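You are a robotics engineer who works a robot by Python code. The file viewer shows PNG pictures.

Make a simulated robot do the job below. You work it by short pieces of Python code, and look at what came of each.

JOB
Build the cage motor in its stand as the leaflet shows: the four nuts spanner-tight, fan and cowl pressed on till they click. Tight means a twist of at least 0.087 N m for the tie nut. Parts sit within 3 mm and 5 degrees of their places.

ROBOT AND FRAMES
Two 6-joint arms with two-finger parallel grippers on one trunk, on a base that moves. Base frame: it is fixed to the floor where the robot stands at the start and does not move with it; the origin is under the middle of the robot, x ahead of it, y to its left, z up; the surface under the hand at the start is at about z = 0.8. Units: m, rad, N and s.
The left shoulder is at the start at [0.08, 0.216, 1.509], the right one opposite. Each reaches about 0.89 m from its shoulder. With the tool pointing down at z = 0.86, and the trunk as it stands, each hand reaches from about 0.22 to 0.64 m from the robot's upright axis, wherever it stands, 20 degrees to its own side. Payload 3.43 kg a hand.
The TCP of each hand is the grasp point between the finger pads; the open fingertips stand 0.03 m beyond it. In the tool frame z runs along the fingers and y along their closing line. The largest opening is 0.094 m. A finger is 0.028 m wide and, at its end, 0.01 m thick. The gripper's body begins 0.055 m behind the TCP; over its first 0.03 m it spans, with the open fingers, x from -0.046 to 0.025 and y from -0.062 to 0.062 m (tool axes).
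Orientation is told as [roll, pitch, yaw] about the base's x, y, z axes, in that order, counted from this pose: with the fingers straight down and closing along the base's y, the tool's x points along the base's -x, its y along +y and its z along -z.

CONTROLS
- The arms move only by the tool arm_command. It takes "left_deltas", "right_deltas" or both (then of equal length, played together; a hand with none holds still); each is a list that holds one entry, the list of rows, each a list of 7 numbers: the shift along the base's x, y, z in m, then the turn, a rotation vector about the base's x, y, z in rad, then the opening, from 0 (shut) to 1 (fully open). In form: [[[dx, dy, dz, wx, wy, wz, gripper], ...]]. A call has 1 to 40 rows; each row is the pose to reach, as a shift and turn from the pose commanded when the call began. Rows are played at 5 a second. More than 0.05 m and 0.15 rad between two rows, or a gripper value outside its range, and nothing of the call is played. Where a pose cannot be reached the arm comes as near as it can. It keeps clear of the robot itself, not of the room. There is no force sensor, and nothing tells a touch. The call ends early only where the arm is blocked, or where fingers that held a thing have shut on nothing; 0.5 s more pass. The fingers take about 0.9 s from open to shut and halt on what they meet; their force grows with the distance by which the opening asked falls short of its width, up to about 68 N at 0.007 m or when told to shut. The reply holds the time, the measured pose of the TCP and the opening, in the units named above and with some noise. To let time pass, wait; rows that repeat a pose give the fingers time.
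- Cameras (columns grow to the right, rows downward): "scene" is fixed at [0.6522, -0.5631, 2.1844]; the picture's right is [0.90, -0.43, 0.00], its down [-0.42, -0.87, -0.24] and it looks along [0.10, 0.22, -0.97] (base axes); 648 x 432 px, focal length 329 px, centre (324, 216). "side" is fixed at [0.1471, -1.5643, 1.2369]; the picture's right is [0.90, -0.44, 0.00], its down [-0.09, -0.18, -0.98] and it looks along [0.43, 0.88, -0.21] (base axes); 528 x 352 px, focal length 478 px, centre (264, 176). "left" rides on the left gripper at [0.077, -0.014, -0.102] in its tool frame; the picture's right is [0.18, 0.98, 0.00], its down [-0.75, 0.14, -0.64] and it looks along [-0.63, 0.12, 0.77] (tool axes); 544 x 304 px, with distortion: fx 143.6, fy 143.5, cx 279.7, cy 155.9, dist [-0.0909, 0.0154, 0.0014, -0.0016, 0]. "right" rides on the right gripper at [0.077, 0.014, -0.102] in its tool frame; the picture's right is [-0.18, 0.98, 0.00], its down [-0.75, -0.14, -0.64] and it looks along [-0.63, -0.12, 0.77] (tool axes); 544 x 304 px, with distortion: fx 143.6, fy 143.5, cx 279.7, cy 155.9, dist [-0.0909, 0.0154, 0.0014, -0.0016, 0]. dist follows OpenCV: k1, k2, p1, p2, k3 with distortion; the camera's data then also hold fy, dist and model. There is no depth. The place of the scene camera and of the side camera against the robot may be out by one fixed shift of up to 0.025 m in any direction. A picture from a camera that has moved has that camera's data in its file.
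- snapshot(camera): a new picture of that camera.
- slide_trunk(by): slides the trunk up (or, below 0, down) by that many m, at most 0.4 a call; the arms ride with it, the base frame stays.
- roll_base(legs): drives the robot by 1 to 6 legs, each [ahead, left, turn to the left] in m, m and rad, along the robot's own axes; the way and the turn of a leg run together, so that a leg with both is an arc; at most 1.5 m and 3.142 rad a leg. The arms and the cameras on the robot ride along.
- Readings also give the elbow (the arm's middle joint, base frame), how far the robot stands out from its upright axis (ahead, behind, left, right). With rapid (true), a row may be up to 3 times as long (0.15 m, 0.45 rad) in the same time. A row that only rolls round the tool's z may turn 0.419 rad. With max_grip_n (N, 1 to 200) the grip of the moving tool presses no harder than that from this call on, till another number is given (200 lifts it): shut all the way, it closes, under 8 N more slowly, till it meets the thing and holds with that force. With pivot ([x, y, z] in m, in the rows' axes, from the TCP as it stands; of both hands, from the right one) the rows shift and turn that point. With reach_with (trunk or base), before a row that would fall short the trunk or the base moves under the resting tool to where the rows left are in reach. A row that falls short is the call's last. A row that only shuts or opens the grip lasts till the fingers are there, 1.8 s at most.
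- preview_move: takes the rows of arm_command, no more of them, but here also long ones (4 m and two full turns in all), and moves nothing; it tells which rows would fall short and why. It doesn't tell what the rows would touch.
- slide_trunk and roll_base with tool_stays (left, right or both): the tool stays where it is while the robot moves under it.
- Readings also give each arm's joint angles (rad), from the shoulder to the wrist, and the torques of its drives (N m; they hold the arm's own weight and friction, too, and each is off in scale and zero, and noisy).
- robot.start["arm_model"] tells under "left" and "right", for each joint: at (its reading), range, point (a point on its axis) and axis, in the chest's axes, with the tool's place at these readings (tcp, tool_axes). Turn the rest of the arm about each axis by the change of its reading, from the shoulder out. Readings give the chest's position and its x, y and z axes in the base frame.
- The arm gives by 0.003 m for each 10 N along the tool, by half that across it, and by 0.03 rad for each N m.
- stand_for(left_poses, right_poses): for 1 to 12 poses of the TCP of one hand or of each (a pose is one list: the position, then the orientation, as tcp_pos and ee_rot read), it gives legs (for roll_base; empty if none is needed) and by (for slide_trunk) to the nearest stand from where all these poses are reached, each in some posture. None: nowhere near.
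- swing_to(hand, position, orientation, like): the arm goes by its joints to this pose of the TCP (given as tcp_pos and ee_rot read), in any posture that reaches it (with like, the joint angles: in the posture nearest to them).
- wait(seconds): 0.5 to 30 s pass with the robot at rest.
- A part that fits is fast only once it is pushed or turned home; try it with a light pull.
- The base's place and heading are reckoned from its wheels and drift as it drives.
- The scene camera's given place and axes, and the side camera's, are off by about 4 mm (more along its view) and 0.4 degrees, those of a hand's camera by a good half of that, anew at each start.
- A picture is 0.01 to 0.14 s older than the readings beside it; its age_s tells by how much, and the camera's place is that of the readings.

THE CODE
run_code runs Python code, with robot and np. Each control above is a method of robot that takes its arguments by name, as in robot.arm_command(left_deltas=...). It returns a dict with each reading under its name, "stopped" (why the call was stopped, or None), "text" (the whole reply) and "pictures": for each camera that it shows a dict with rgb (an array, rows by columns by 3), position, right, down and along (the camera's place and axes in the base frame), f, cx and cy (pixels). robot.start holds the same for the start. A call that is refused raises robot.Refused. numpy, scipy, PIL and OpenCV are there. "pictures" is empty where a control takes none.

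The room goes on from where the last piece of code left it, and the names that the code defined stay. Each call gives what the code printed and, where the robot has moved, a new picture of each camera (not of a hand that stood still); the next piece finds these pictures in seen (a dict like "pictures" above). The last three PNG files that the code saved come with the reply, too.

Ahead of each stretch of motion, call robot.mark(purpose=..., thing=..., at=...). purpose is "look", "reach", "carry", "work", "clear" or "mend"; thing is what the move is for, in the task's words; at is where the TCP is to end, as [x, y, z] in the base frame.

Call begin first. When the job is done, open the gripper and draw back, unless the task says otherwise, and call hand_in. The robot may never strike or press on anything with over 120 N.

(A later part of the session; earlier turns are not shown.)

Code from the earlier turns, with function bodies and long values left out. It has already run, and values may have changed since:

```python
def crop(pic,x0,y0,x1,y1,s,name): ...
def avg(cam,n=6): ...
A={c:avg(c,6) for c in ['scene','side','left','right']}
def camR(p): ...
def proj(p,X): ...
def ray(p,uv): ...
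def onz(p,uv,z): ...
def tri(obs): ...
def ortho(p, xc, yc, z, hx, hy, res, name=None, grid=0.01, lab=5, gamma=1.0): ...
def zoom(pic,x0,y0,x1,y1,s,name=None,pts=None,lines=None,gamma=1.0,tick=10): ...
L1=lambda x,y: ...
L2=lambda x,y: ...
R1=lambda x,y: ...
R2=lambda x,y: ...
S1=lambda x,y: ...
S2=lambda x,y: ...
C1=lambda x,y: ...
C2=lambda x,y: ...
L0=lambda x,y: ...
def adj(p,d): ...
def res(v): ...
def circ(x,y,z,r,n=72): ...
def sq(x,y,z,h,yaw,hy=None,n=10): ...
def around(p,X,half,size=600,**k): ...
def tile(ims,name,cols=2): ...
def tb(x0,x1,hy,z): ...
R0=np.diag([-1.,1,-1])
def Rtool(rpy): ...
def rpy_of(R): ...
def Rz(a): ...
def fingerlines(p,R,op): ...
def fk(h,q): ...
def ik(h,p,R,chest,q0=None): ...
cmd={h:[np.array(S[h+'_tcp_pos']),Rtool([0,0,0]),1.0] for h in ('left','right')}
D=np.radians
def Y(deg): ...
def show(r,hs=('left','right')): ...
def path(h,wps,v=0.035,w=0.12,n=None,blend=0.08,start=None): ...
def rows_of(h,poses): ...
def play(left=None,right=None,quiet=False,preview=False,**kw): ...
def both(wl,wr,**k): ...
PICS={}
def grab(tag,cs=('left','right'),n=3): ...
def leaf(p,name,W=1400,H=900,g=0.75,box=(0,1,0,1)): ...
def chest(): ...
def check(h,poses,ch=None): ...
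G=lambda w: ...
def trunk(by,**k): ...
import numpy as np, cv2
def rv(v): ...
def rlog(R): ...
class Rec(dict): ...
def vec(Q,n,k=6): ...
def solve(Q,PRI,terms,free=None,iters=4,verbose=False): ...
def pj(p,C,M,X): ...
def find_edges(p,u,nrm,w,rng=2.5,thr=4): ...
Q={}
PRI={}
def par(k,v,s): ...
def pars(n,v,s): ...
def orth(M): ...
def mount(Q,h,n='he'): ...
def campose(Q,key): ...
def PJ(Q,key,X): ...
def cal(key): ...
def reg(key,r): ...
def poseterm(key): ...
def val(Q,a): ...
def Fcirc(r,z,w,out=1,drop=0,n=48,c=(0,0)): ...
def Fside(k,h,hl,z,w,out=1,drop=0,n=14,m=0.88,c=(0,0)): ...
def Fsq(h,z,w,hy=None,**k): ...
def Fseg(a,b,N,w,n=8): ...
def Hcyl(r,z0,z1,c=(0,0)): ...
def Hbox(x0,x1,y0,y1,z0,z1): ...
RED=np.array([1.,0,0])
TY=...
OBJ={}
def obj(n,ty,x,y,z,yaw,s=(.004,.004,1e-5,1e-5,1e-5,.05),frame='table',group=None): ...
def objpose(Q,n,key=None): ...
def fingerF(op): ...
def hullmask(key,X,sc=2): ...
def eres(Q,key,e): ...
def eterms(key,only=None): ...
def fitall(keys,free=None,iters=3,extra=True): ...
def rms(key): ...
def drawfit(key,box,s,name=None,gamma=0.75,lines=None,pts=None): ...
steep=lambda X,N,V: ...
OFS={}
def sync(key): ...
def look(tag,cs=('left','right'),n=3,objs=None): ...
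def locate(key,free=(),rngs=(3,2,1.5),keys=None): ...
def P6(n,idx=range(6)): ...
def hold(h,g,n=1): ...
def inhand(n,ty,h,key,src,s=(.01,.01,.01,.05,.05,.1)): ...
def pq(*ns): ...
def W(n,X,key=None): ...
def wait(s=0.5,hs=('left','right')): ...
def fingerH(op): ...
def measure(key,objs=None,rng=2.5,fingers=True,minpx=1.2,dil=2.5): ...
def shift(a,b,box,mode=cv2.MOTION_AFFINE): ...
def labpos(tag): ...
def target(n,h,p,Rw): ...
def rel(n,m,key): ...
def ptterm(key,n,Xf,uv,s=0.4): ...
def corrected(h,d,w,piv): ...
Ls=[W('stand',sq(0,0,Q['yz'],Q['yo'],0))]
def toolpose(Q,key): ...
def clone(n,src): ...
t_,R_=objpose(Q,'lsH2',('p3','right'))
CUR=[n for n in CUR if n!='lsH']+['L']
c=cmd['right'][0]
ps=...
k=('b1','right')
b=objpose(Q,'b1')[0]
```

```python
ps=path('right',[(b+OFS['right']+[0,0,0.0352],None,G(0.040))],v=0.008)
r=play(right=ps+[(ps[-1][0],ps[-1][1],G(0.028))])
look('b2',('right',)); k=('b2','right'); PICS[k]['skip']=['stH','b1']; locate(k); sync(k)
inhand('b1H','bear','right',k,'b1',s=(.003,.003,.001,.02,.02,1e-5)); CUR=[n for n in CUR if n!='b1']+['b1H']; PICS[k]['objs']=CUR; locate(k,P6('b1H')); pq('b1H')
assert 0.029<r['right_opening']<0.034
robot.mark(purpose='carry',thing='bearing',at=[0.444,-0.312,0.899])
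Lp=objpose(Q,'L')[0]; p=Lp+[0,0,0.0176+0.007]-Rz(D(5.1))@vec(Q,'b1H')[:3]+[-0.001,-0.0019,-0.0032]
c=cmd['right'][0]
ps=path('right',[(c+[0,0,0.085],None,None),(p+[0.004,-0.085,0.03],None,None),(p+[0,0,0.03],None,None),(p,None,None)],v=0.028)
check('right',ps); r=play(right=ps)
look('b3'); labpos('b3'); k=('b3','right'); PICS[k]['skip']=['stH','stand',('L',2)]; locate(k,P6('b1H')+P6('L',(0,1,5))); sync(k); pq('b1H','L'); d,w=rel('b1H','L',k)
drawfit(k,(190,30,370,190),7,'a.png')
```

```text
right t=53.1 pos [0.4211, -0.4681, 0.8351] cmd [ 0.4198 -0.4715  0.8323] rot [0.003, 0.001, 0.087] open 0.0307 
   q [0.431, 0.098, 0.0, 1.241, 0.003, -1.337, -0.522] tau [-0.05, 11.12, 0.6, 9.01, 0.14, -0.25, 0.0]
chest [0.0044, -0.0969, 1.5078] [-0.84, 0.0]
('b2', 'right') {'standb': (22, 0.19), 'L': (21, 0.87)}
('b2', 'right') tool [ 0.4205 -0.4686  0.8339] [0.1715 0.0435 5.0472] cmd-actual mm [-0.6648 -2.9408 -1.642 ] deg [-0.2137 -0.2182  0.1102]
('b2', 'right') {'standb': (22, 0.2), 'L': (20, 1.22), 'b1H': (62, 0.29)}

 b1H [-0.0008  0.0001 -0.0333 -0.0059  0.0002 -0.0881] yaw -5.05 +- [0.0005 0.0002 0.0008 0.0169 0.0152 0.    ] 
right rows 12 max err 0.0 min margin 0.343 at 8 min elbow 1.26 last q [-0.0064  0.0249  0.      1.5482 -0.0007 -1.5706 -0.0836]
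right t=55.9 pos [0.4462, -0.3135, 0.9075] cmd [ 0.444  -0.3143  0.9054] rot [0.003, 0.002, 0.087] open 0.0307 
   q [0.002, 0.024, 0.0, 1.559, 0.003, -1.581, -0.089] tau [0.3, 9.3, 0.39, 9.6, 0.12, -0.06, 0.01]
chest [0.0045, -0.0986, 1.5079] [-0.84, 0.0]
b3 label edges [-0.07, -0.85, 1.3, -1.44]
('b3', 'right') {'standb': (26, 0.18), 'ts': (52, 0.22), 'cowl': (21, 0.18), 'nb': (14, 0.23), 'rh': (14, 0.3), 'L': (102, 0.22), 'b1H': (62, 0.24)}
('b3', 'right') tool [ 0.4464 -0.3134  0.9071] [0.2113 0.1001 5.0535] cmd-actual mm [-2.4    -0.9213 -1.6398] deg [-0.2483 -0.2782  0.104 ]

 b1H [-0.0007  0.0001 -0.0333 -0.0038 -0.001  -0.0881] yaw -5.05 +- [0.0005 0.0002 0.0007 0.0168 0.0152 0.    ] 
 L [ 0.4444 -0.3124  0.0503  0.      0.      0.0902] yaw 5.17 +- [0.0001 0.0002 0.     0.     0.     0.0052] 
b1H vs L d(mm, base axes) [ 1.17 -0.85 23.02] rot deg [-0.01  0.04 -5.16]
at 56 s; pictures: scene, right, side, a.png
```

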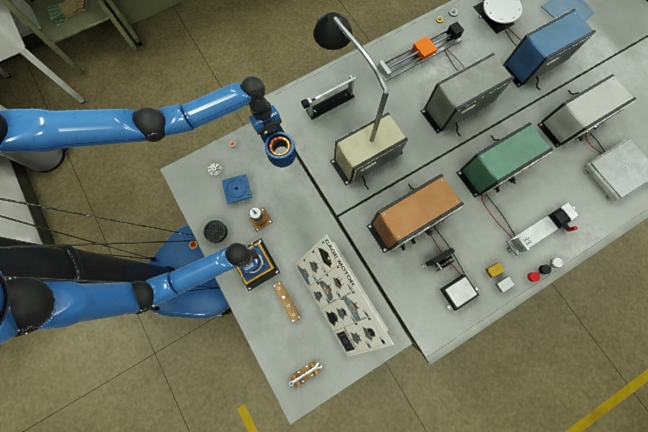

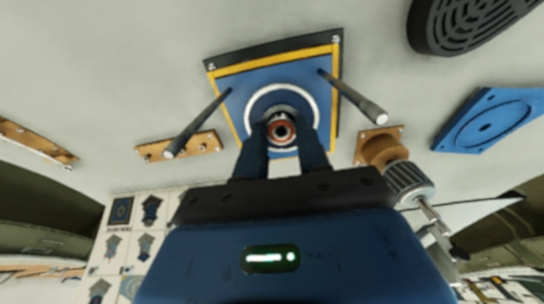

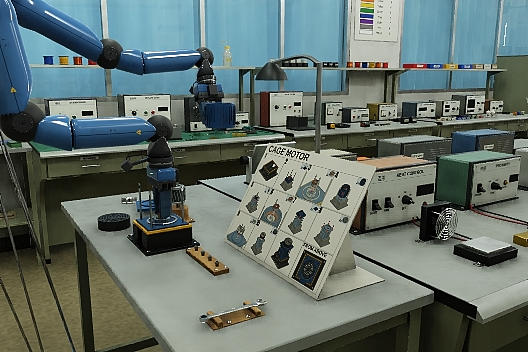

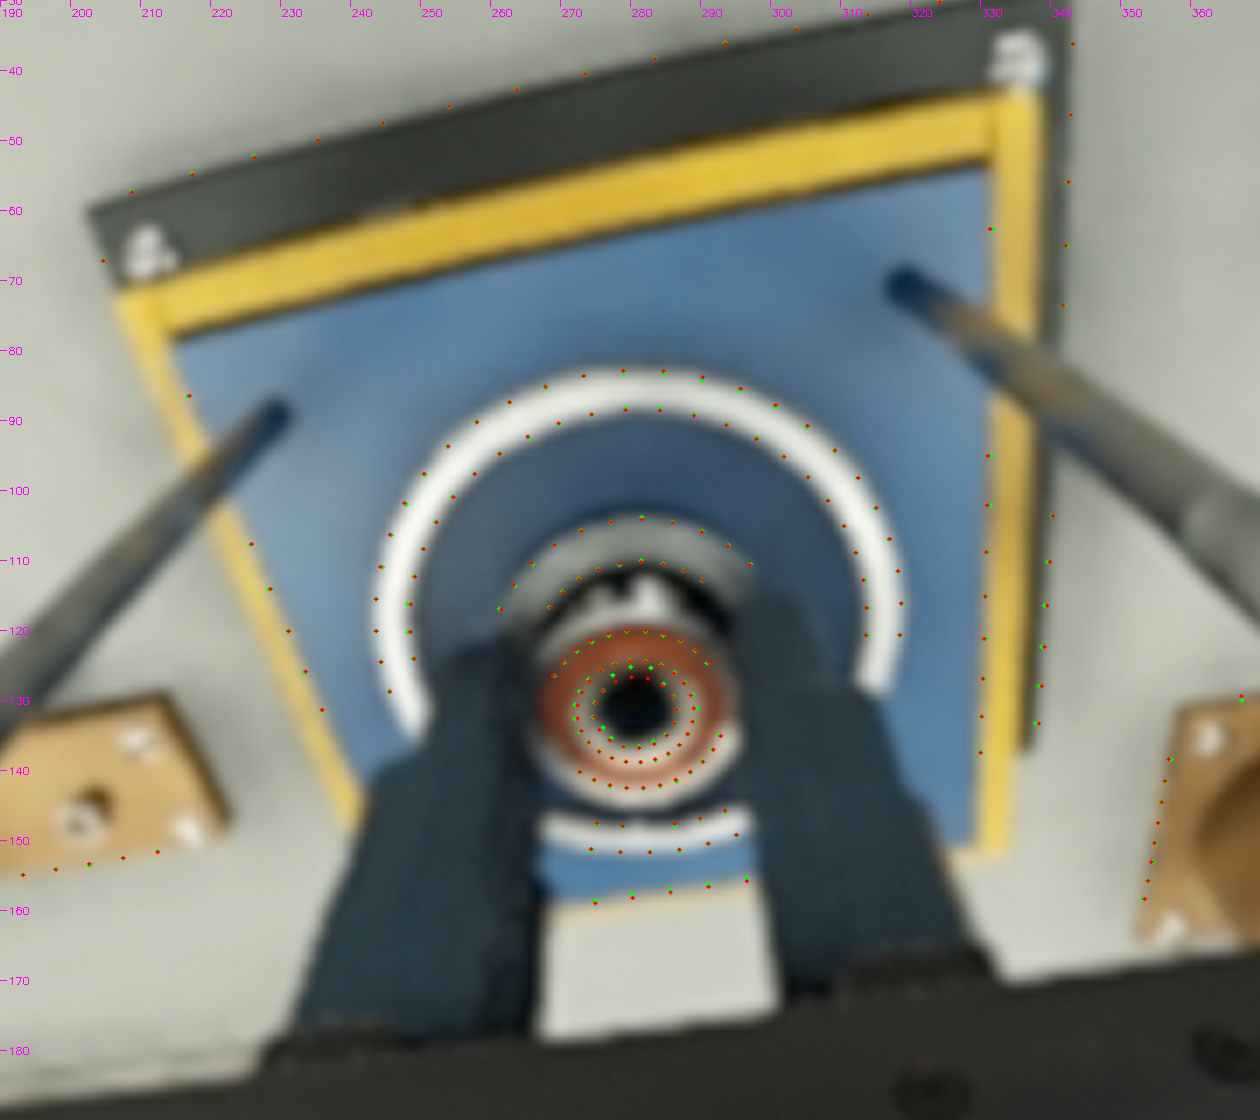

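```python
c=cmd['right'][0]; R=cmd['right'][1]; g=cmd['right'][2]; dd=np.r_[-d[:2],0]
r=play(right=[(c+dd+[0,0,-z],R,g) for z in (0.002,0.0045,0.007,0.0095)])
look('b4',('right',)); k=('b4','right'); PICS[k]['skip']=['stH','stand',('L',2)]; locate(k,P6('b1H')); sync(k); pq('b1H'); d,w=rel('b1H','L',k)
drawfit(k,(220,70,340,170),10,'a.png')
```

```text
right t=56.8 pos [0.4446, -0.3135, 0.901] cmd [ 0.4428 -0.3135  0.8959] rot [0.001, 0.001, 0.088] open 0.0307 
   q [-0.003, 0.023, 0.0, 1.539, 0.002, -1.559, -0.086] tau [-0.8, 9.37, 0.76, 8.1, 0.18, -0.03, 0.07]
chest [0.0042, -0.0971, 1.5089] [-0.84, 0.0]
('b4', 'right') {'standb': (24, 0.13), 'ts': (51, 0.18), 'cowl': (21, 0.24), 'nb': (12, 0.24), 'rh': (11, 0.33), 'L': (87, 0.29), 'b1H': (62, 0.19)}
('b4', 'right') tool [ 0.4444 -0.3123  0.9003] [ 0.0257 -0.0106  5.0472] cmd-actual mm [-1.5634 -1.2189 -4.3568] deg [-0.0732 -0.1514  0.1103]

 b1H [-0.0006  0.0001 -0.0336 -0.0039  0.0062 -0.0881] yaw -5.05 +- [0.0005 0.0002 0.0007 0.0166 0.015  0.    ] 
b1H vs L d(mm, base axes) [-0.68  0.13 15.94] rot deg [-0.24  0.32 -5.17]
at 57 s; pictures: scene, right, side, a.png
```

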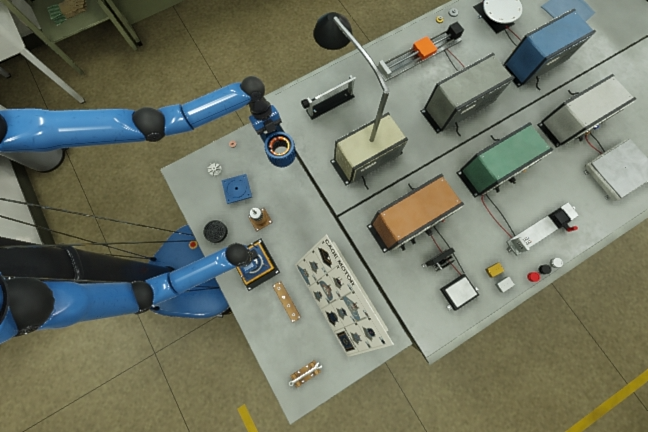

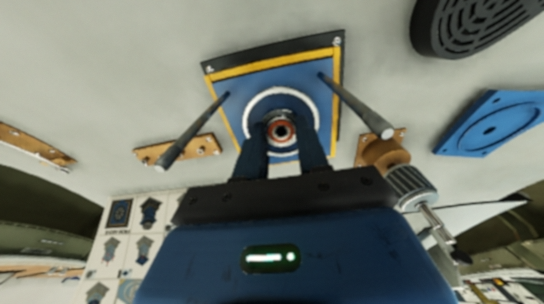

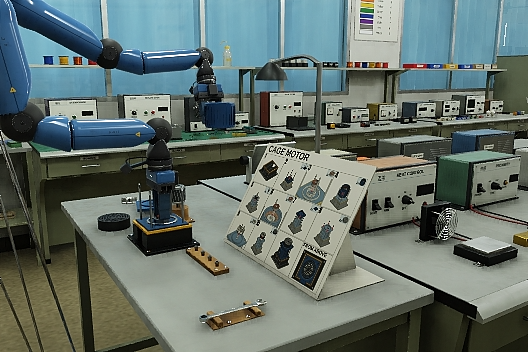

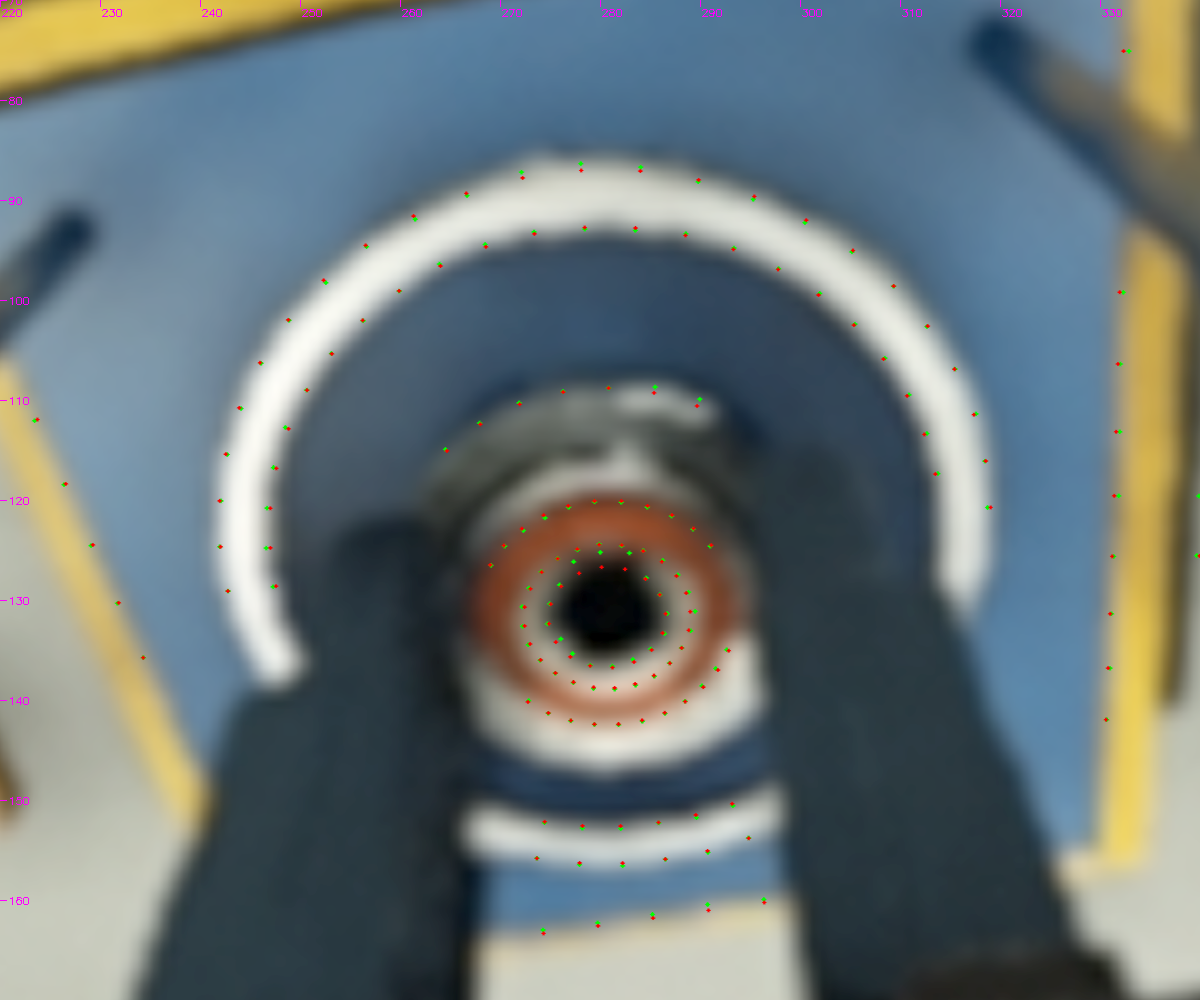

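```python
c=cmd['right'][0]
r=play(right=[(c+[0.0006,0,-0.001],R,g),(c+[0.0007,0,-0.0025],R,g)])
look('b5',('right',)); k=('b5','right'); PICS[k]['skip']=['stH','stand',('L',2)]; locate(k,P6('b1H')); sync(k); pq('b1H'); d,w=rel('b1H','L',k)
if np.hypot(*d[:2])<0.0009:
    robot.mark(purpose='clear',thing='bearing',at=[0.444,-0.312,0.90])
    r=play(right=[(cmd['right'][0]+[0,0,0.002],R,G(0.038))]*3)
    look('b6',('right','side')); k=('b6','right')
    obj('B1','bear',0,0,0.009,0,s=(.001,.001,.005,.1,.1,1e-5),frame='L'); OBJ['B1']['layer']=2
    CUR=[n for n in CUR if n!='b1H']+['B1']; PICS[k]['objs']=CUR; PICS[k]['skip']=['stH','stand',('L',2)]; locate(k,P6('B1'),rngs=(4,3,2,1.5)); sync(k); pq('B1')
    zoom(PICS['b6','side'],120,200,210,260,14,'b.png',gamma=0.6)
drawfit(k,(220,70,340,170),10,'a.png')
```

```text
right t=57.4 pos [0.4446, -0.3135, 0.901] cmd [ 0.4435 -0.3135  0.8934] rot [0.001, 0.001, 0.088] open 0.0307 
   q [-0.005, 0.024, 0.0, 1.534, 0.0, -1.557, -0.084] tau [-1.5, 8.24, 0.42, 6.34, 0.68, 0.49, 0.0]
chest [0.0021, -0.0982, 1.5071] [-0.84, 0.0]
('b5', 'right') {'standb': (24, 0.2), 'ts': (51, 0.23), 'cowl': (20, 0.21), 'nb': (11, 0.15), 'rh': (11, 0.4), 'L': (88, 0.29), 'b1H': (62, 0.25)}
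('b5', 'right') tool [ 0.4444 -0.3122  0.9002] [-0.0198 -0.0126  5.052 ] cmd-actual mm [-0.9129 -1.2579 -6.7961] deg [-0.0282 -0.1453  0.1056]

 b1H [-0.0007  0.0001 -0.0336 -0.0014  0.006  -0.0881] yaw -5.05 +- [0.0005 0.0002 0.0008 0.0167 0.015  0.    ] 
b1H vs L d(mm, base axes) [-0.67  0.16 15.95] rot deg [-0.14  0.32 -5.16]
right t=58.5 pos [0.444, -0.3121, 0.8968] cmd [ 0.4435 -0.3135  0.8954] rot [0.0, 0.003, 0.09] open 0.0435 
   q [-0.007, 0.023, 0.0, 1.531, -0.002, -1.552, -0.082] tau [-1.26, 9.68, 0.47, 10.47, 0.15, -0.1, 0.02]
chest [0.0032, -0.098, 1.5071] [-0.84, 0.0]
('b6', 'right') {'standb': (25, 0.48), 'ts': (50, 0.17), 'cowl': (20, 0.3), 'nb': (12, 0.2), 'rh': (7, 0.13), 'L': (95, 0.3), 'B1': (72, 0.18)}
('b6', 'right') tool [ 0.444  -0.3123  0.8974] [-0.0377  0.2085  5.13  ] cmd-actual mm [-0.5197 -1.1735 -1.9877] deg [ 0.0096 -0.364   0.0276]

 B1 [-0.0003  0.0001  0.0103 -0.0237 -0.0184 -0.    ] yaw -0.00 +- [0.0007 0.0003 0.0009 0.0283 0.0237 0.    ]
at 59 s; pictures: scene, right, side, b.png, a.png
```

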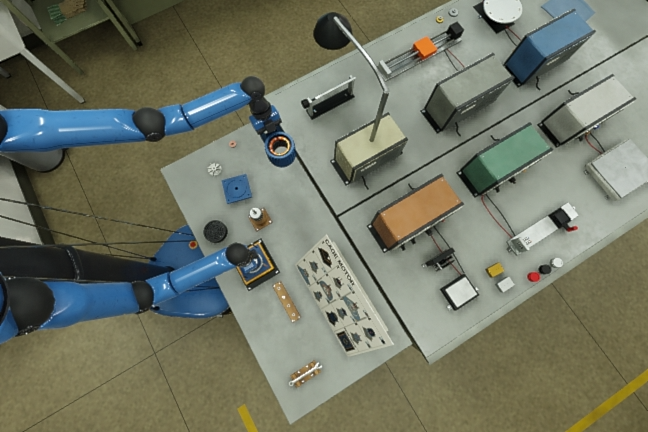

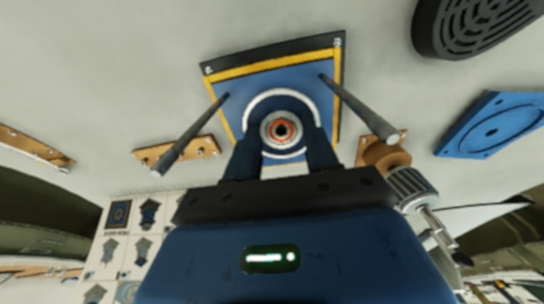

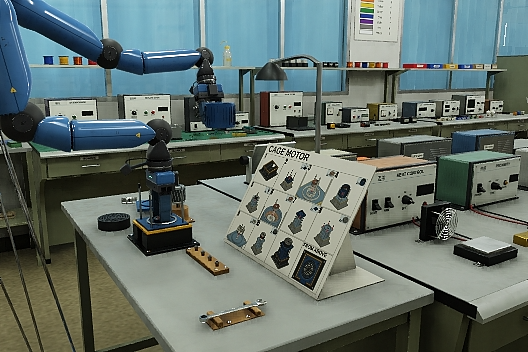

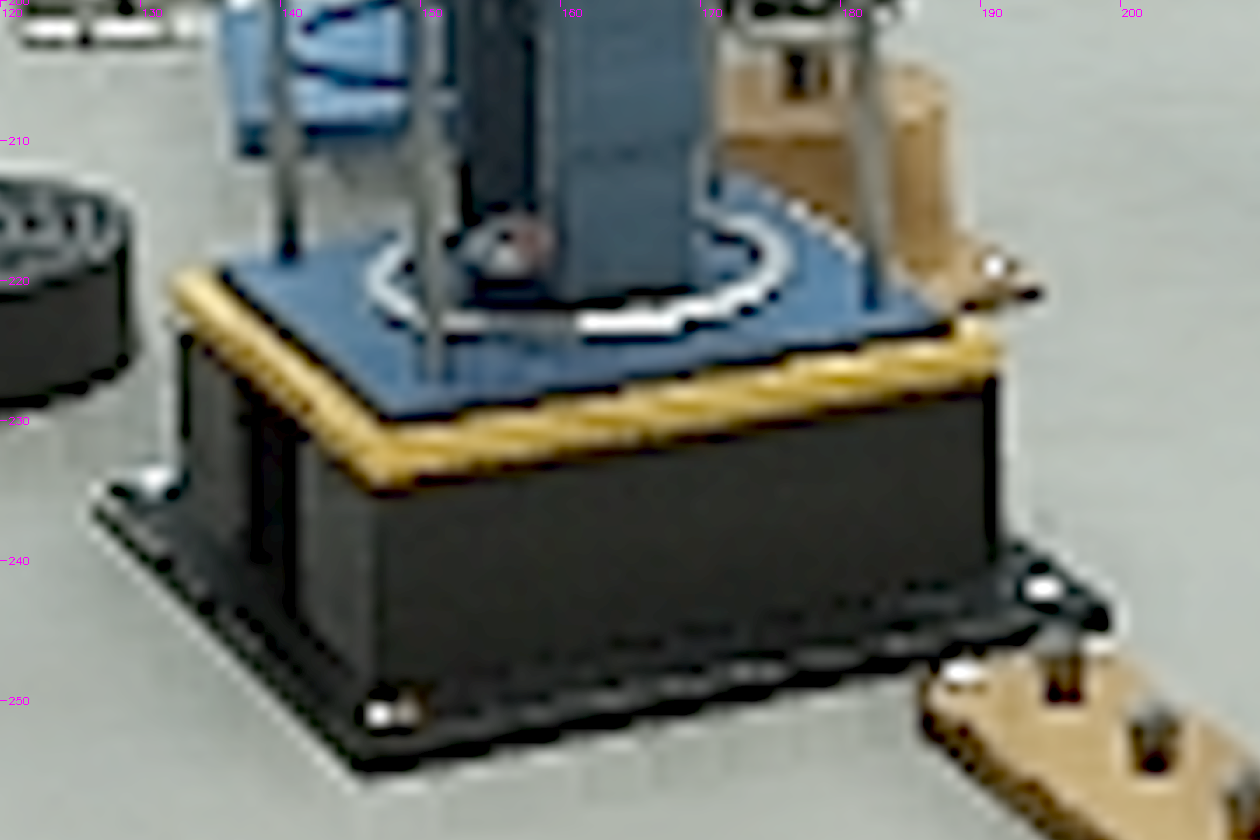

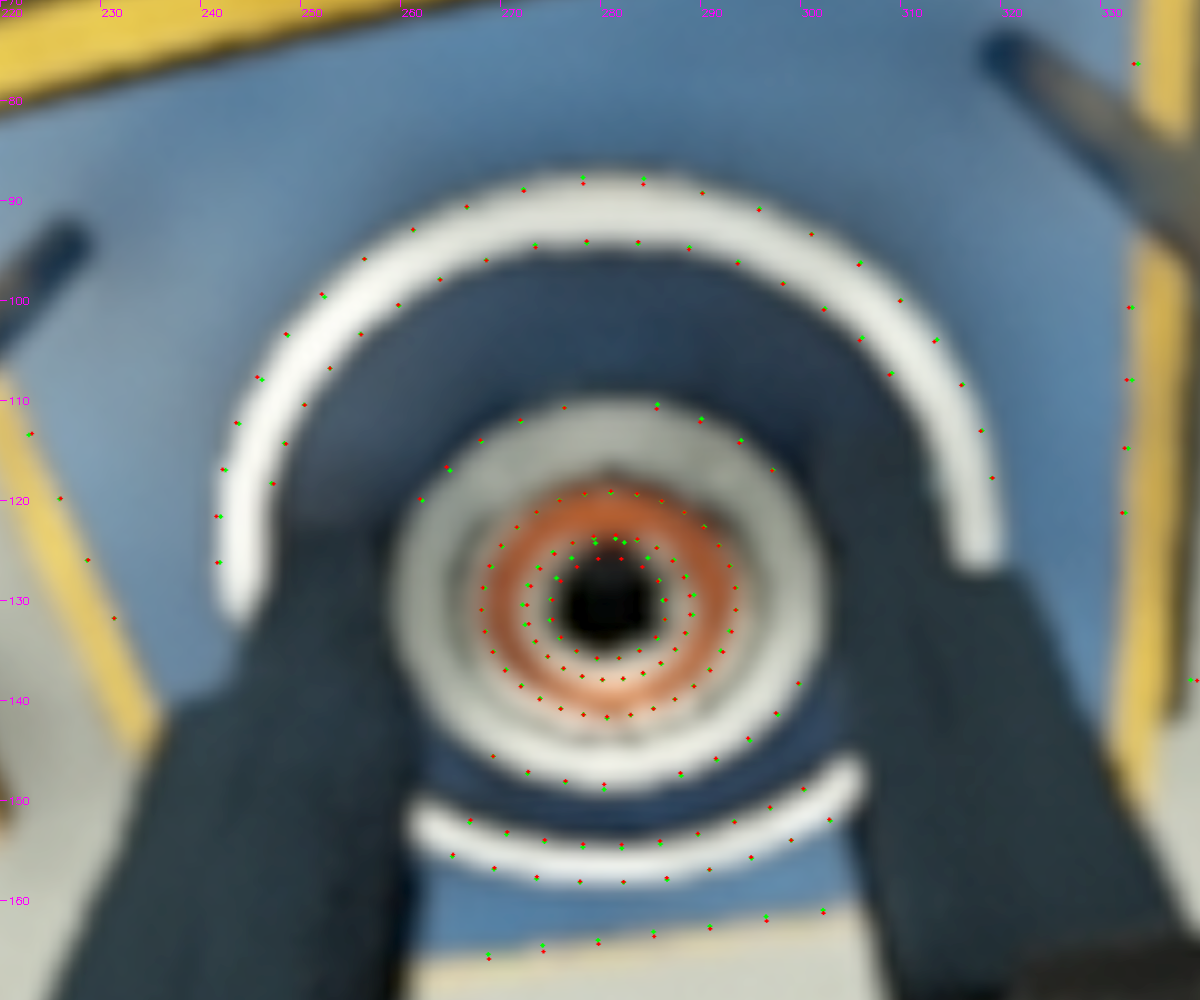

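```python
TIP=0.032
def vis_of(h,p,R,X,op=0.05):
    m,M=mount(Q,h); C=p+R@m; Mw=M@R.T; u=pj(A[h],C,Mw,X); ok=((X-C)@Mw[2]>0.02)&(u[:,0]>8)&(u[:,0]<536)&(u[:,1]>6)&(u[:,1]<298)
    ok[ok]&=GM[h][(u[ok,1]*2).astype(int),(u[ok,0]*2).astype(int)]==0
    return u,ok,C
GM={}
for h in cmd:
    t,R_=toolpose(Q,('s',h)); GM[h]=cv2.dilate(sum(hullmask(('s',h),H@R_.T+t) for H in fingerH(0.05)+[Hbox(-.025,.03,-.05,.05,-.12,-.06)]),np.ones((13,13),np.uint8))
Lp=objpose(Q,'L')[0]
Xs=np.r_[Hcyl(0.056,0.857,0.94,Lp[:2]),[[Lp[0],Lp[1],z] for z in np.linspace(0.95,1.06,12)]]
best=[]
for x in (0.40,0.44,0.48):
  for y in (-0.49,-0.52,-0.55):
    for z in (0.90,0.94,0.98):
      for yaw in range(0,60,10):
        for ro in (0,10,20,30):
          for pi in (0,-10,-20):
            R_=Rtool([D(ro),D(pi),D(yaw)]); u,ok,C=vis_of('right',np.array([x,y,z]),R_,Xs)
            if ok.mean()>0.97: best.append((round(float(np.linalg.norm(u[0]-u[8])),1),x,y,z,ro,pi,yaw,C.round(2).tolist(),u.min(0).round().tolist(),u.max(0).round().tolist()))
best.sort(reverse=True)
for lim in (0,10,20,50):
    print(lim,*[b_ for b_ in best if abs(b_[4])+abs(b_[5])<=lim][:4],sep='\n  ')
```

```text
0
10
  (68.9, 0.44, -0.55, 0.98, 0, -10, 20, [0.35, -0.57, 1.07], [374.0, 83.0], [561.0, 247.0])
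  (65.1, 0.44, -0.49, 0.98, 10, 0, 10, [0.37, -0.51, 1.08], [337.0, 66.0], [560.0, 193.0])
  (59.5, 0.4, -0.49, 0.98, 10, 0, 0, [0.33, -0.5, 1.08], [339.0, 72.0], [544.0, 198.0])
20
  (87.6, 0.44, -0.49, 0.98, 0, -20, 10, [0.34, -0.5, 1.05], [355.0, 31.0], [525.0, 229.0])
  (82.4, 0.48, -0.49, 0.98, 0, -20, 30, [0.38, -0.53, 1.05], [351.0, 52.0], [480.0, 227.0])
  (79.7, 0.48, -0.52, 0.98, 0, -20, 30, [0.38, -0.56, 1.05], [363.0, 61.0], [492.0, 226.0])
  (77.3, 0.48, -0.55, 0.98, 0, -20, 30, [0.38, -0.59, 1.05], [374.0, 69.0], [504.0, 224.0])
50
  (87.6, 0.44, -0.49, 0.98, 0, -20, 10, [0.34, -0.5, 1.05], [355.0, 31.0], [525.0, 229.0])
  (83.7, 0.48, -0.52, 0.98, 20, -20, 10, [0.38, -0.56, 1.05], [340.0, 6.0], [518.0, 137.0])
  (83.4, 0.48, -0.49, 0.98, 10, -20, 20, [0.38, -0.53, 1.05], [340.0, 28.0], [498.0, 187.0])
  (83.4, 0.48, -0.49, 0.94, 30, -20, 10, [0.39, -0.55, 1.0], [323.0, 17.0], [511.0, 152.0])
at 59 s; pictures: none, as the robot has not moved
```

```python
Rp=Rtool([0,D(-20),D(28)]); pp=np.array([0.44,-0.59,0.97])
u,ok,C=vis_of('right',pp,Rp,Xs); print(ok.mean(),u.min(0),u.max(0),C)
robot.mark(purpose='clear',thing='bearing',at=list(map(float,pp)))
r=play(right=hold('right',G(0.052)))
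assert r['right_opening']>0.048
c=cmd['right'][0]
ps=path('right',[(c+[0,0,0.075],None,None),(c+[0.005,-0.11,0.085],None,None),(pp,Rp,None)],v=0.035)
check('right',ps); r=play(right=ps)
look('o1',('left','right','side','scene'),5); labpos('o1'); k=('o1','right'); PICS[k]['skip']=['stH']; locate(k); sync(k)
locate(None,P6('B1',(0,1,2)),keys=[('b6','right'),k]); pq('B1')
drawfit(k,(330,40,480,190),8,'a.png'); zoom(cal(('o1','side')),120,200,210,260,14,'b.png',gamma=0.6,lines=[W('L',circ(0,0,0.0176,0.022))])
```

```text
0.9130434782608695 [377.089   96.6957] [479.8346 231.8817] [ 0.3423 -0.6277  1.0391]
right t=59.5 pos [0.445, -0.3113, 0.8973] cmd [ 0.4435 -0.3135  0.8954] rot [-0.003, 0.006, 0.09] open 0.0523 
   q [-0.007, 0.024, 0.0, 1.531, -0.002, -1.557, -0.082] tau [-0.43, 9.41, 0.36, 9.46, 0.11, -0.19, 0.02]
chest [0.0031, -0.0977, 1.5072] [-0.84, 0.0]
right rows 13 max err 0.0 min margin 0.212 at 5 min elbow 1.5 last q [ 0.7989  0.1991  0.      1.4972  0.3347 -1.5939 -1.2623]
right t=62.6 pos [0.4406, -0.5878, 0.9745] cmd [ 0.44 -0.59  0.97] rot [0.001, -0.344, 0.487] open 0.0523 
   q [0.803, 0.199, 0.0, 1.511, 0.335, -1.609, -1.262] tau [-0.11, 12.97, 0.35, 9.98, 0.34, 0.06, 0.05]
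chest [0.0031, -0.0979, 1.5072] [-0.84, 0.0]
o1 label edges [-0.07, -0.85, 1.4, -1.46]
('o1', 'right') {'standb': (31, 0.16), 'ts': (20, 0.48), 'cowl': (36, 0.13), 'nb': (17, 0.25), 'rh': (3, 0.34), 'L': (26, 0.59), 'fing': (33, 0.26)}
('o1', 'right') tool [ 0.44   -0.5891  0.9746] [ -0.0083 -19.727   28.0168] cmd-actual mm [ 0.     -0.8731 -4.6179] deg [ 0.135  -0.2374 -0.014 ]
('b6', 'right') {'standb': (25, 0.48), 'ts': (50, 0.17), 'cowl': (20, 0.3), 'nb': (12, 0.2), 'rh': (7, 0.13), 'L': (95, 0.3), 'B1': (72, 0.18)}
('o1', 'right') {'standb': (31, 0.16), 'ts': (20, 0.48), 'cowl': (36, 0.13), 'nb': (17, 0.25), 'rh': (3, 0.34), 'L': (26, 0.59), 'fing': (33, 0.26)}

 B1 [-0.0003  0.0001  0.0103 -0.0237 -0.0184 -0.    ] yaw -0.00 +- [0.0004 0.0001 0.0007 0.0283 0.0237 0.    ]
at 63 s; pictures: scene, right, side, a.png, b.png
```

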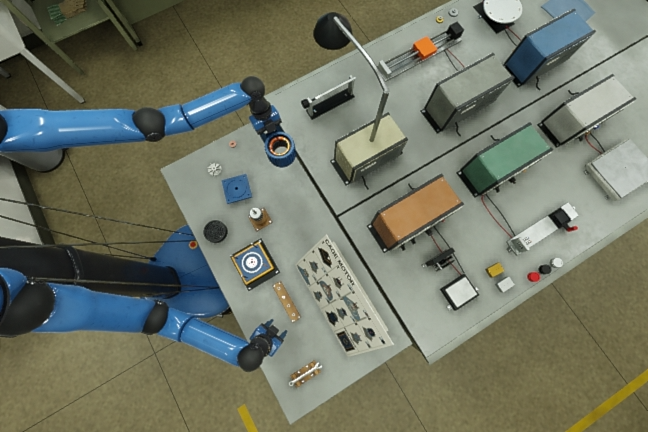

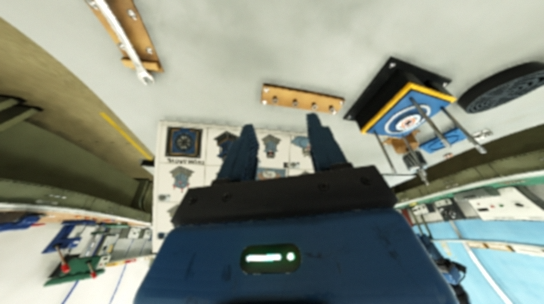

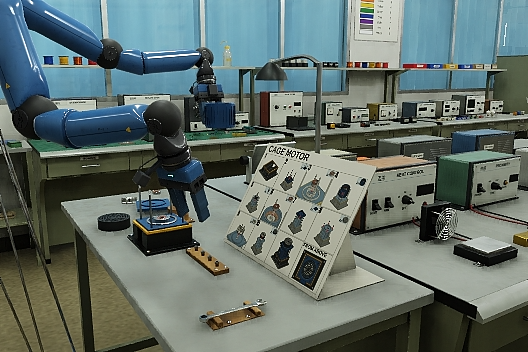

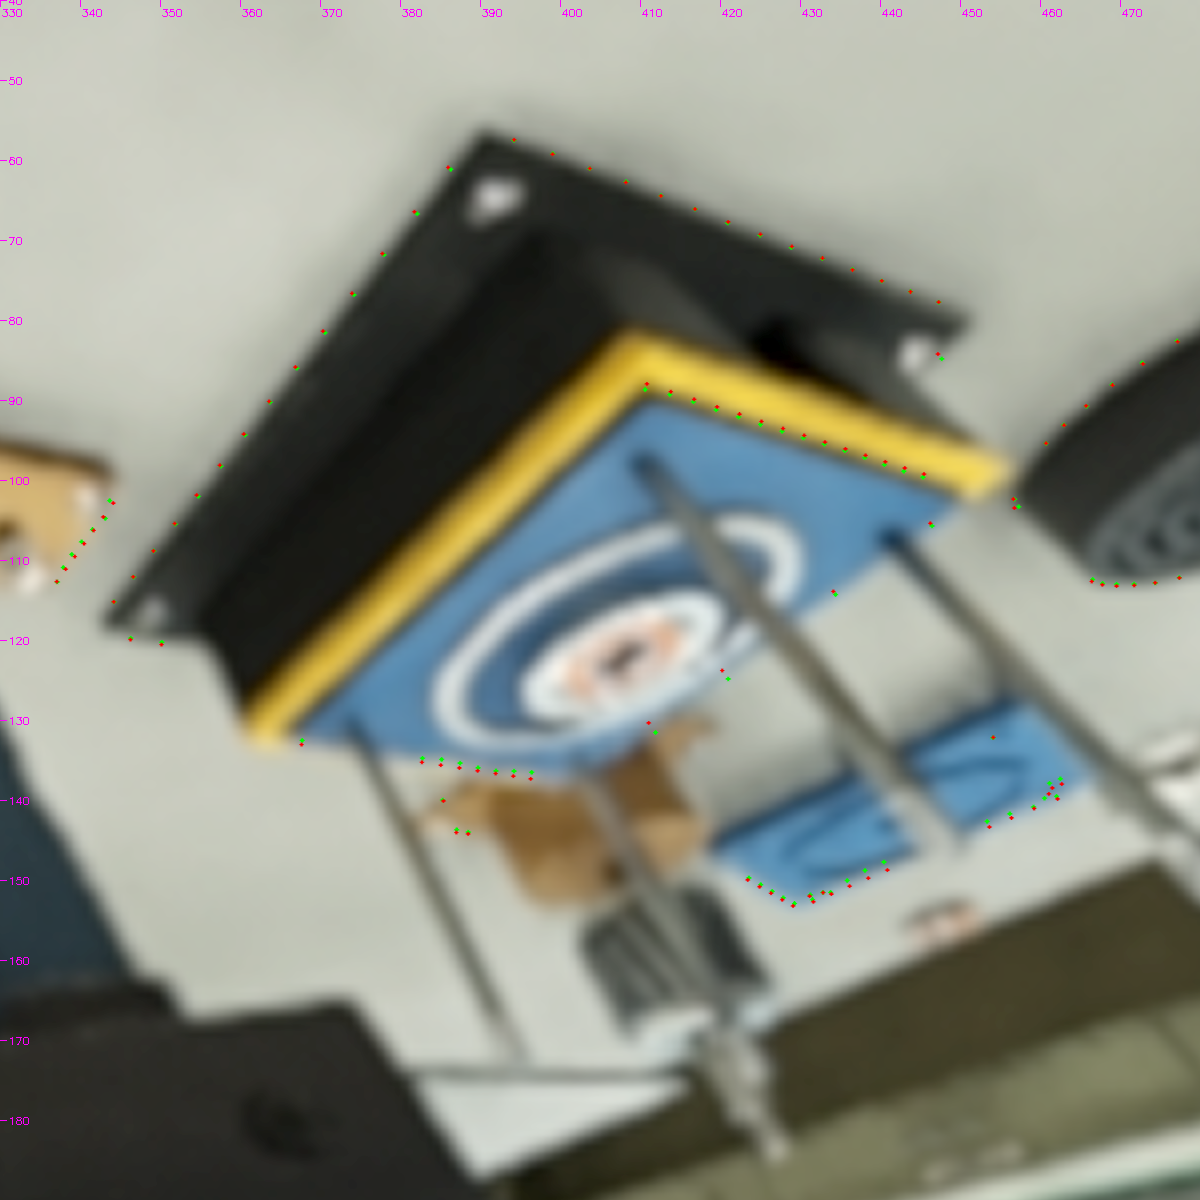

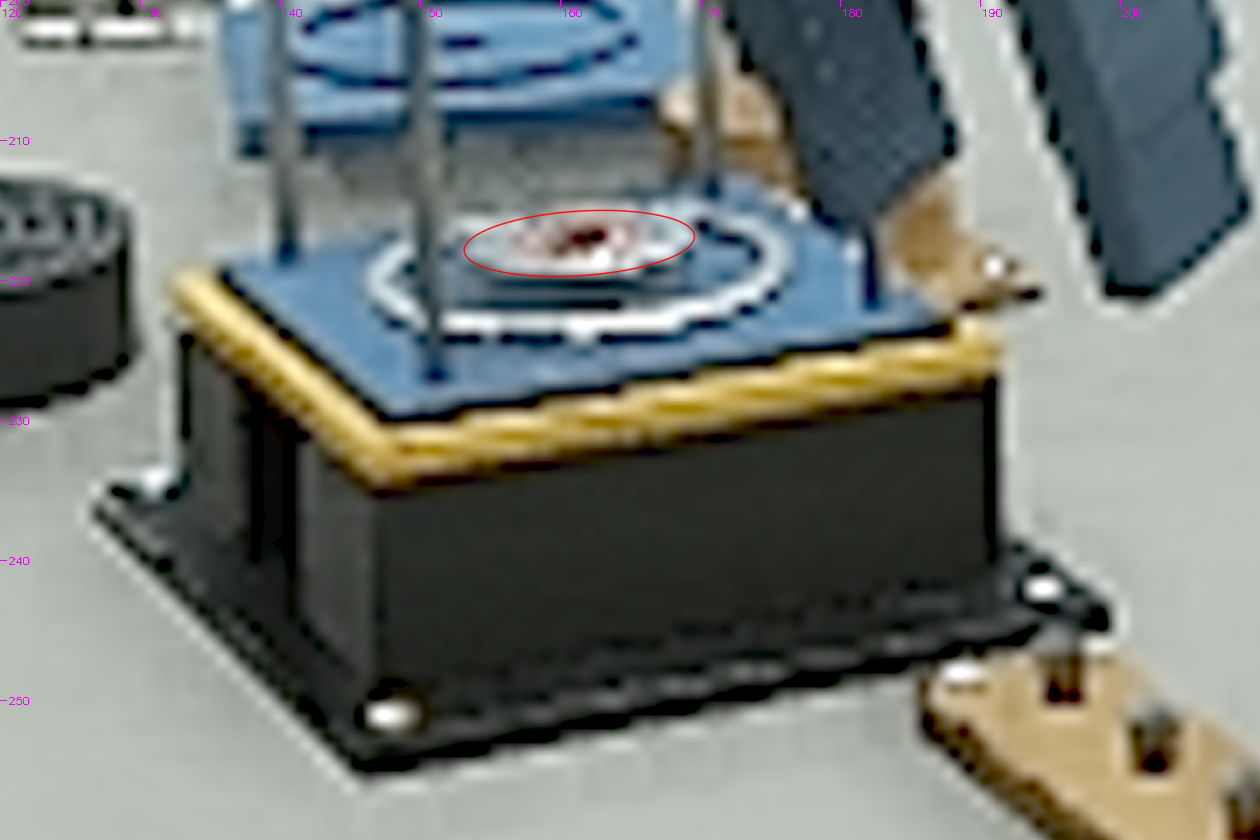

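```python
for F in TY['bear']['F']+TY['ls']['F'][4:]: F['cond']=lambda X,N,V:V[:,2]/np.linalg.norm(V,axis=1)>0.3
tile([ortho(cal(k_),Lp[0],Lp[1],Lp[2]+0.0176,0.03,0.03,0.0001,grid=0) for k_ in [('o1','right'),('b6','right')]],'a.png')
_measure0=measure
def Flimb(r,z0,z1,a,w,c=(0,0),n=10,bg=0,**k):
    N=np.array([np.cos(a),np.sin(a),0])
    F=Fseg(lambda Q:N*val(Q,r)+[val(Q,c[0]),val(Q,c[1]),val(Q,z0)],lambda Q:N*val(Q,r)+[val(Q,c[0]),val(Q,c[1]),val(Q,z1)],N,w,n); F['bg']='l%s'%bg; F.update(k); return F
def measure(key,objs=None,*a,**kw):
    objs=objs if objs is not None else PICS[key]['objs']; C,M=campose(Q,key); sv={}
    for n in objs:
        ty=TY[OBJ[n]['ty']]
        if 'limbs' in ty:
            t,R=objpose(Q,n,key); Cl=R.T@(C-t); F=list(ty['F'])
            for j,l in enumerate(ty['limbs']):
                l=dict(l); c=l.get('c',(0,0)); v=Cl[:2]-[val(Q,c[0]),val(Q,c[1])]; dd=np.linalg.norm(v); r_=val(Q,l['r']); l.setdefault('bg',j)
                if dd>r_*1.2: F+=[Flimb(a=np.arctan2(v[1],v[0])+s*np.arccos(r_/dd),**l) for s in (1,-1)]
            sv[n]=OBJ[n]['ty']; TY['tmp'+n]=dict(ty,F=F); OBJ[n]['ty']='tmp'+n
    try: return _measure0(key,objs,*a,**kw)
    finally:
        for n in sv: OBJ[n]['ty']=sv[n]
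par('sfin',0.0518,0.001)
TY['stator']['limbs']=[dict(r='sfin',z0=0.014,z1=0.064,w=None,n=14)]
locate(None,P6('B1',(0,1,2)),keys=[('b6','right'),('o1','right')]); pq('B1')
print(vec(Q,'stH'))
for c in ('scene','side'): PICS['o1',c]['nomask']=['left']
locate(None,P6('stH',(0,2,4)),keys=[('o1','scene'),('o1','side')],rngs=(1.5,1.5)); pq('stH'); print(objpose(Q,'stH',('o1','left')))
```

```text
('b6', 'right') {'standb': (25, 0.47), 'ts': (50, 0.18), 'cowl': (20, 0.31), 'nb': (12, 0.2), 'rh': (7, 0.13), 'L': (95, 0.3), 'B1': (72, 0.19)}
('o1', 'right') {'standb': (31, 0.13), 'ts': (21, 0.5), 'cowl': (36, 0.16), 'nb': (17, 0.28), 'rh': (3, 0.34), 'L': (87, 0.48), 'B1': (45, 0.88), 'fing': (33, 0.26)}

 B1 [-0.0001  0.      0.01   -0.0237 -0.0184 -0.    ] yaw -0.00 +- [0.0002 0.0001 0.0003 0.0283 0.0237 0.    ] 
[ 0.0557  0.     -0.0521  0.0006  0.2602  3.1414]
('o1', 'scene') {'stand': (21, 0.52), 'standb': (42, 0.14), 'ts': (40, 0.18), 'cowl': (48, 0.14), 'nb': (24, 0.14), 'rh': (24, 0.14), 'b2': (20, 0.58), 'stH': (123, 0.3), 'L': (137, 0.33), 'B1': (7, 0.53)}
('o1', 'side') {'stand': (2, 0.83), 'standb': (28, 0.21), 'ts': (14, 0.41), 'cowl': (40, 0.2), 'nb': (8, 0.11), 'rh': (3, 1.23), 'stH': (31, 0.53), 'L': (21, 1.36)}

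 stH [ 0.0545  0.     -0.0532  0.0006  0.2787  3.1414] yaw 179.99 +- [0.0007 0.     0.0007 0.     0.0097 0.    ] 
(array([ 0.7264, -0.0401,  1.0815]), array([[-0.0847, -0.9964, -0.0007],
       [ 0.9958, -0.0846,  0.0344],
       [-0.0343,  0.0022,  0.9994]]))
at 63 s; pictures: a.png
```

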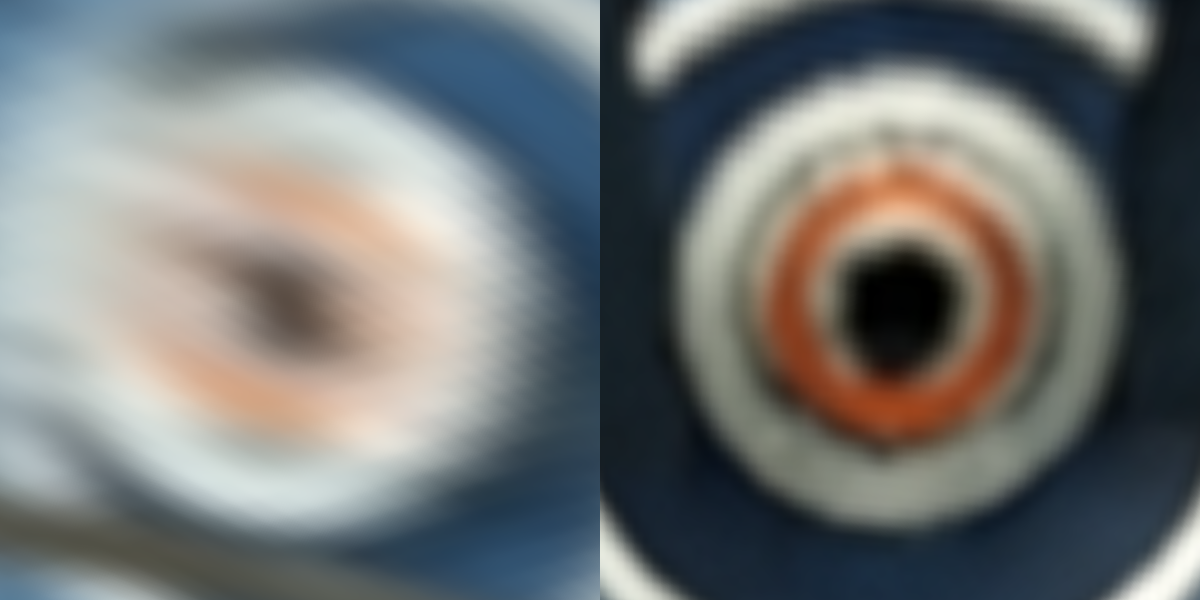

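```python
pq('bez')
Q['stH4']=0.277; Q['stH0']=0.0548; Q['stH2']=-0.053
OFS['left']=np.array([-0.003,-0.004,0.003])
def objpath(n,h,wps,v=0.025,w=0.1,**k):
    vv=vec(Q,OBJ[n]['pn']); Rl=rv([vv[3],vv[4],0])@rv([0,0,vv[5]]); RR=cmd[h][1]@R0
    st=[cmd[h][0]-OFS[h]+RR@vv[:3],RR@Rl,cmd[h][2]]; out=[]
    for p,R,g in path(h,wps,v=v,w=w,start=st,**k):
        a,b=target(n,h,p,R); out.append((a+OFS[h],b,g))
    return out
RS=Rz(D(185.2))
ps=objpath('stH','left',[([Lp[0]+0.02,Lp[1]+0.02,1.02],Rz(D(180)),None),([Lp[0],Lp[1],0.98],RS,None)],v=0.024,w=0.09)
print(ps[-1][0],np.degrees(rpy_of(ps[-1][1]))); check('left',ps); _=play(left=ps,preview=True)
```

```text
bez 0.0080 +-0.0005; 
[ 0.3745 -0.3225  1.019 ] [ -0.0361 -15.8709   5.2188]
left rows 21 max err 0.0 min margin 0.259 at 5 min elbow 0.82 last q [-1.0755  0.4269  0.      1.3327 -0.2544 -1.6453  1.1329]
left hand would fall short: row 18, 19, 20, 21 (row 18: the arm would meet the robot's body; short by 0.005 m and 0.017 rad; no clear posture reaches the last pose from here; it does with the base -0.1 m ahead and 0.0 to the left; it does with the tool turned by [-0.192, 0.175, -0.052] rad about the base axes; with reach_with the robot looks for a place from which the rows are in reach)
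at 63 s; pictures: scene, side
```

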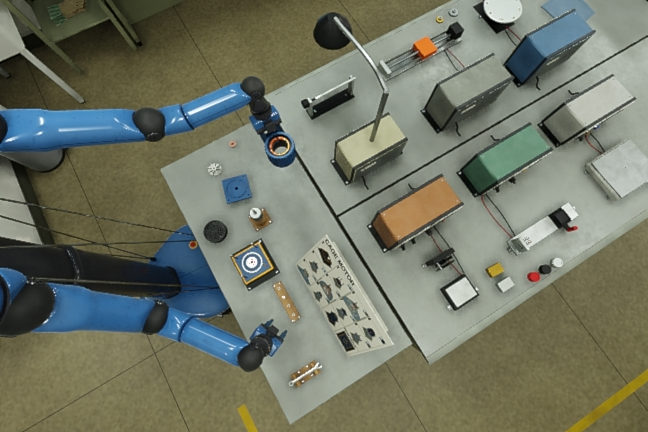

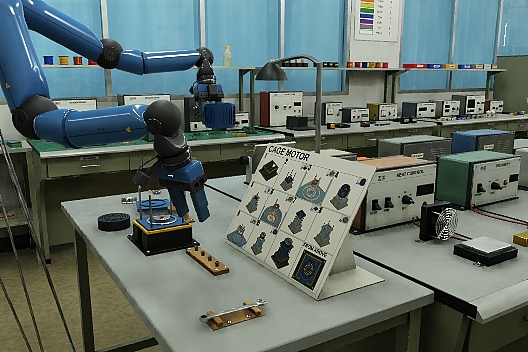

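```python
def pv(**w):
    a={h+'_deltas':rows_of(h,[(np.array(p),R,cmd[h][2]) for p,R in w[h]]) for h in w}
    t=robot.preview_move(**a)['text']; return t[:150]
pT,RT=ps[-1][:2]
print('low',pv(left=[(pT+[0.1,0.1,-0.12],RT),(pT+[0,0,-0.125],RT)]))
print('right away',pv(left=[(cmd['left'][0],cmd['left'][1]),(pT,RT)],right=[([0.25,-0.72,0.97],Y(-30))]*2))
def equiv(p,R,dx,dy,dth):
    b0=np.array([0,-0.1,0]); Rr=Rz(-D(dth)); return Rr@(np.array(p)-b0-[dx,dy,0])+b0,Rr@R
for dx,dy,dth in [(0,0,-8),(0,0,-14),(0,0,-20),(-0.04,0,0),(-0.06,0,0),(0,-0.08,0),(-0.03,-0.03,-8),(-0.03,0,-8)]:
    a=equiv(pT,RT,dx,dy,dth); b_=equiv(pT+[0,0,-0.125],RT,dx,dy,dth)
    print(dx,dy,dth,pv(left=[a,b_]))
```

```text
low left hand would fall short: row 2 (row 2: the arm would meet the robot's body; short by 0.043 m and 0.0 rad; no clear posture reaches the last pose fr
right away left hand would fall short: row 2 (row 2: the arm would meet the robot's body; short by 0.038 m and 0.122 rad; no clear posture reaches the last pose 
0 0 -8 every row is in reach
0 0 -14 every row is in reach
0 0 -20 every row is in reach
-0.04 0 0 left hand would fall short: row 1, 2 (row 1: the arm would meet the robot's body; short by 0.007 m and 0.017 rad; no clear posture reaches the last po
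-0.06 0 0 every row is in reach
0 -0.08 0 every row is in reach
-0.03 -0.03 -8 every row is in reach
-0.03 0 -8 every row is in reach
at 63 s; pictures: scene, side
```

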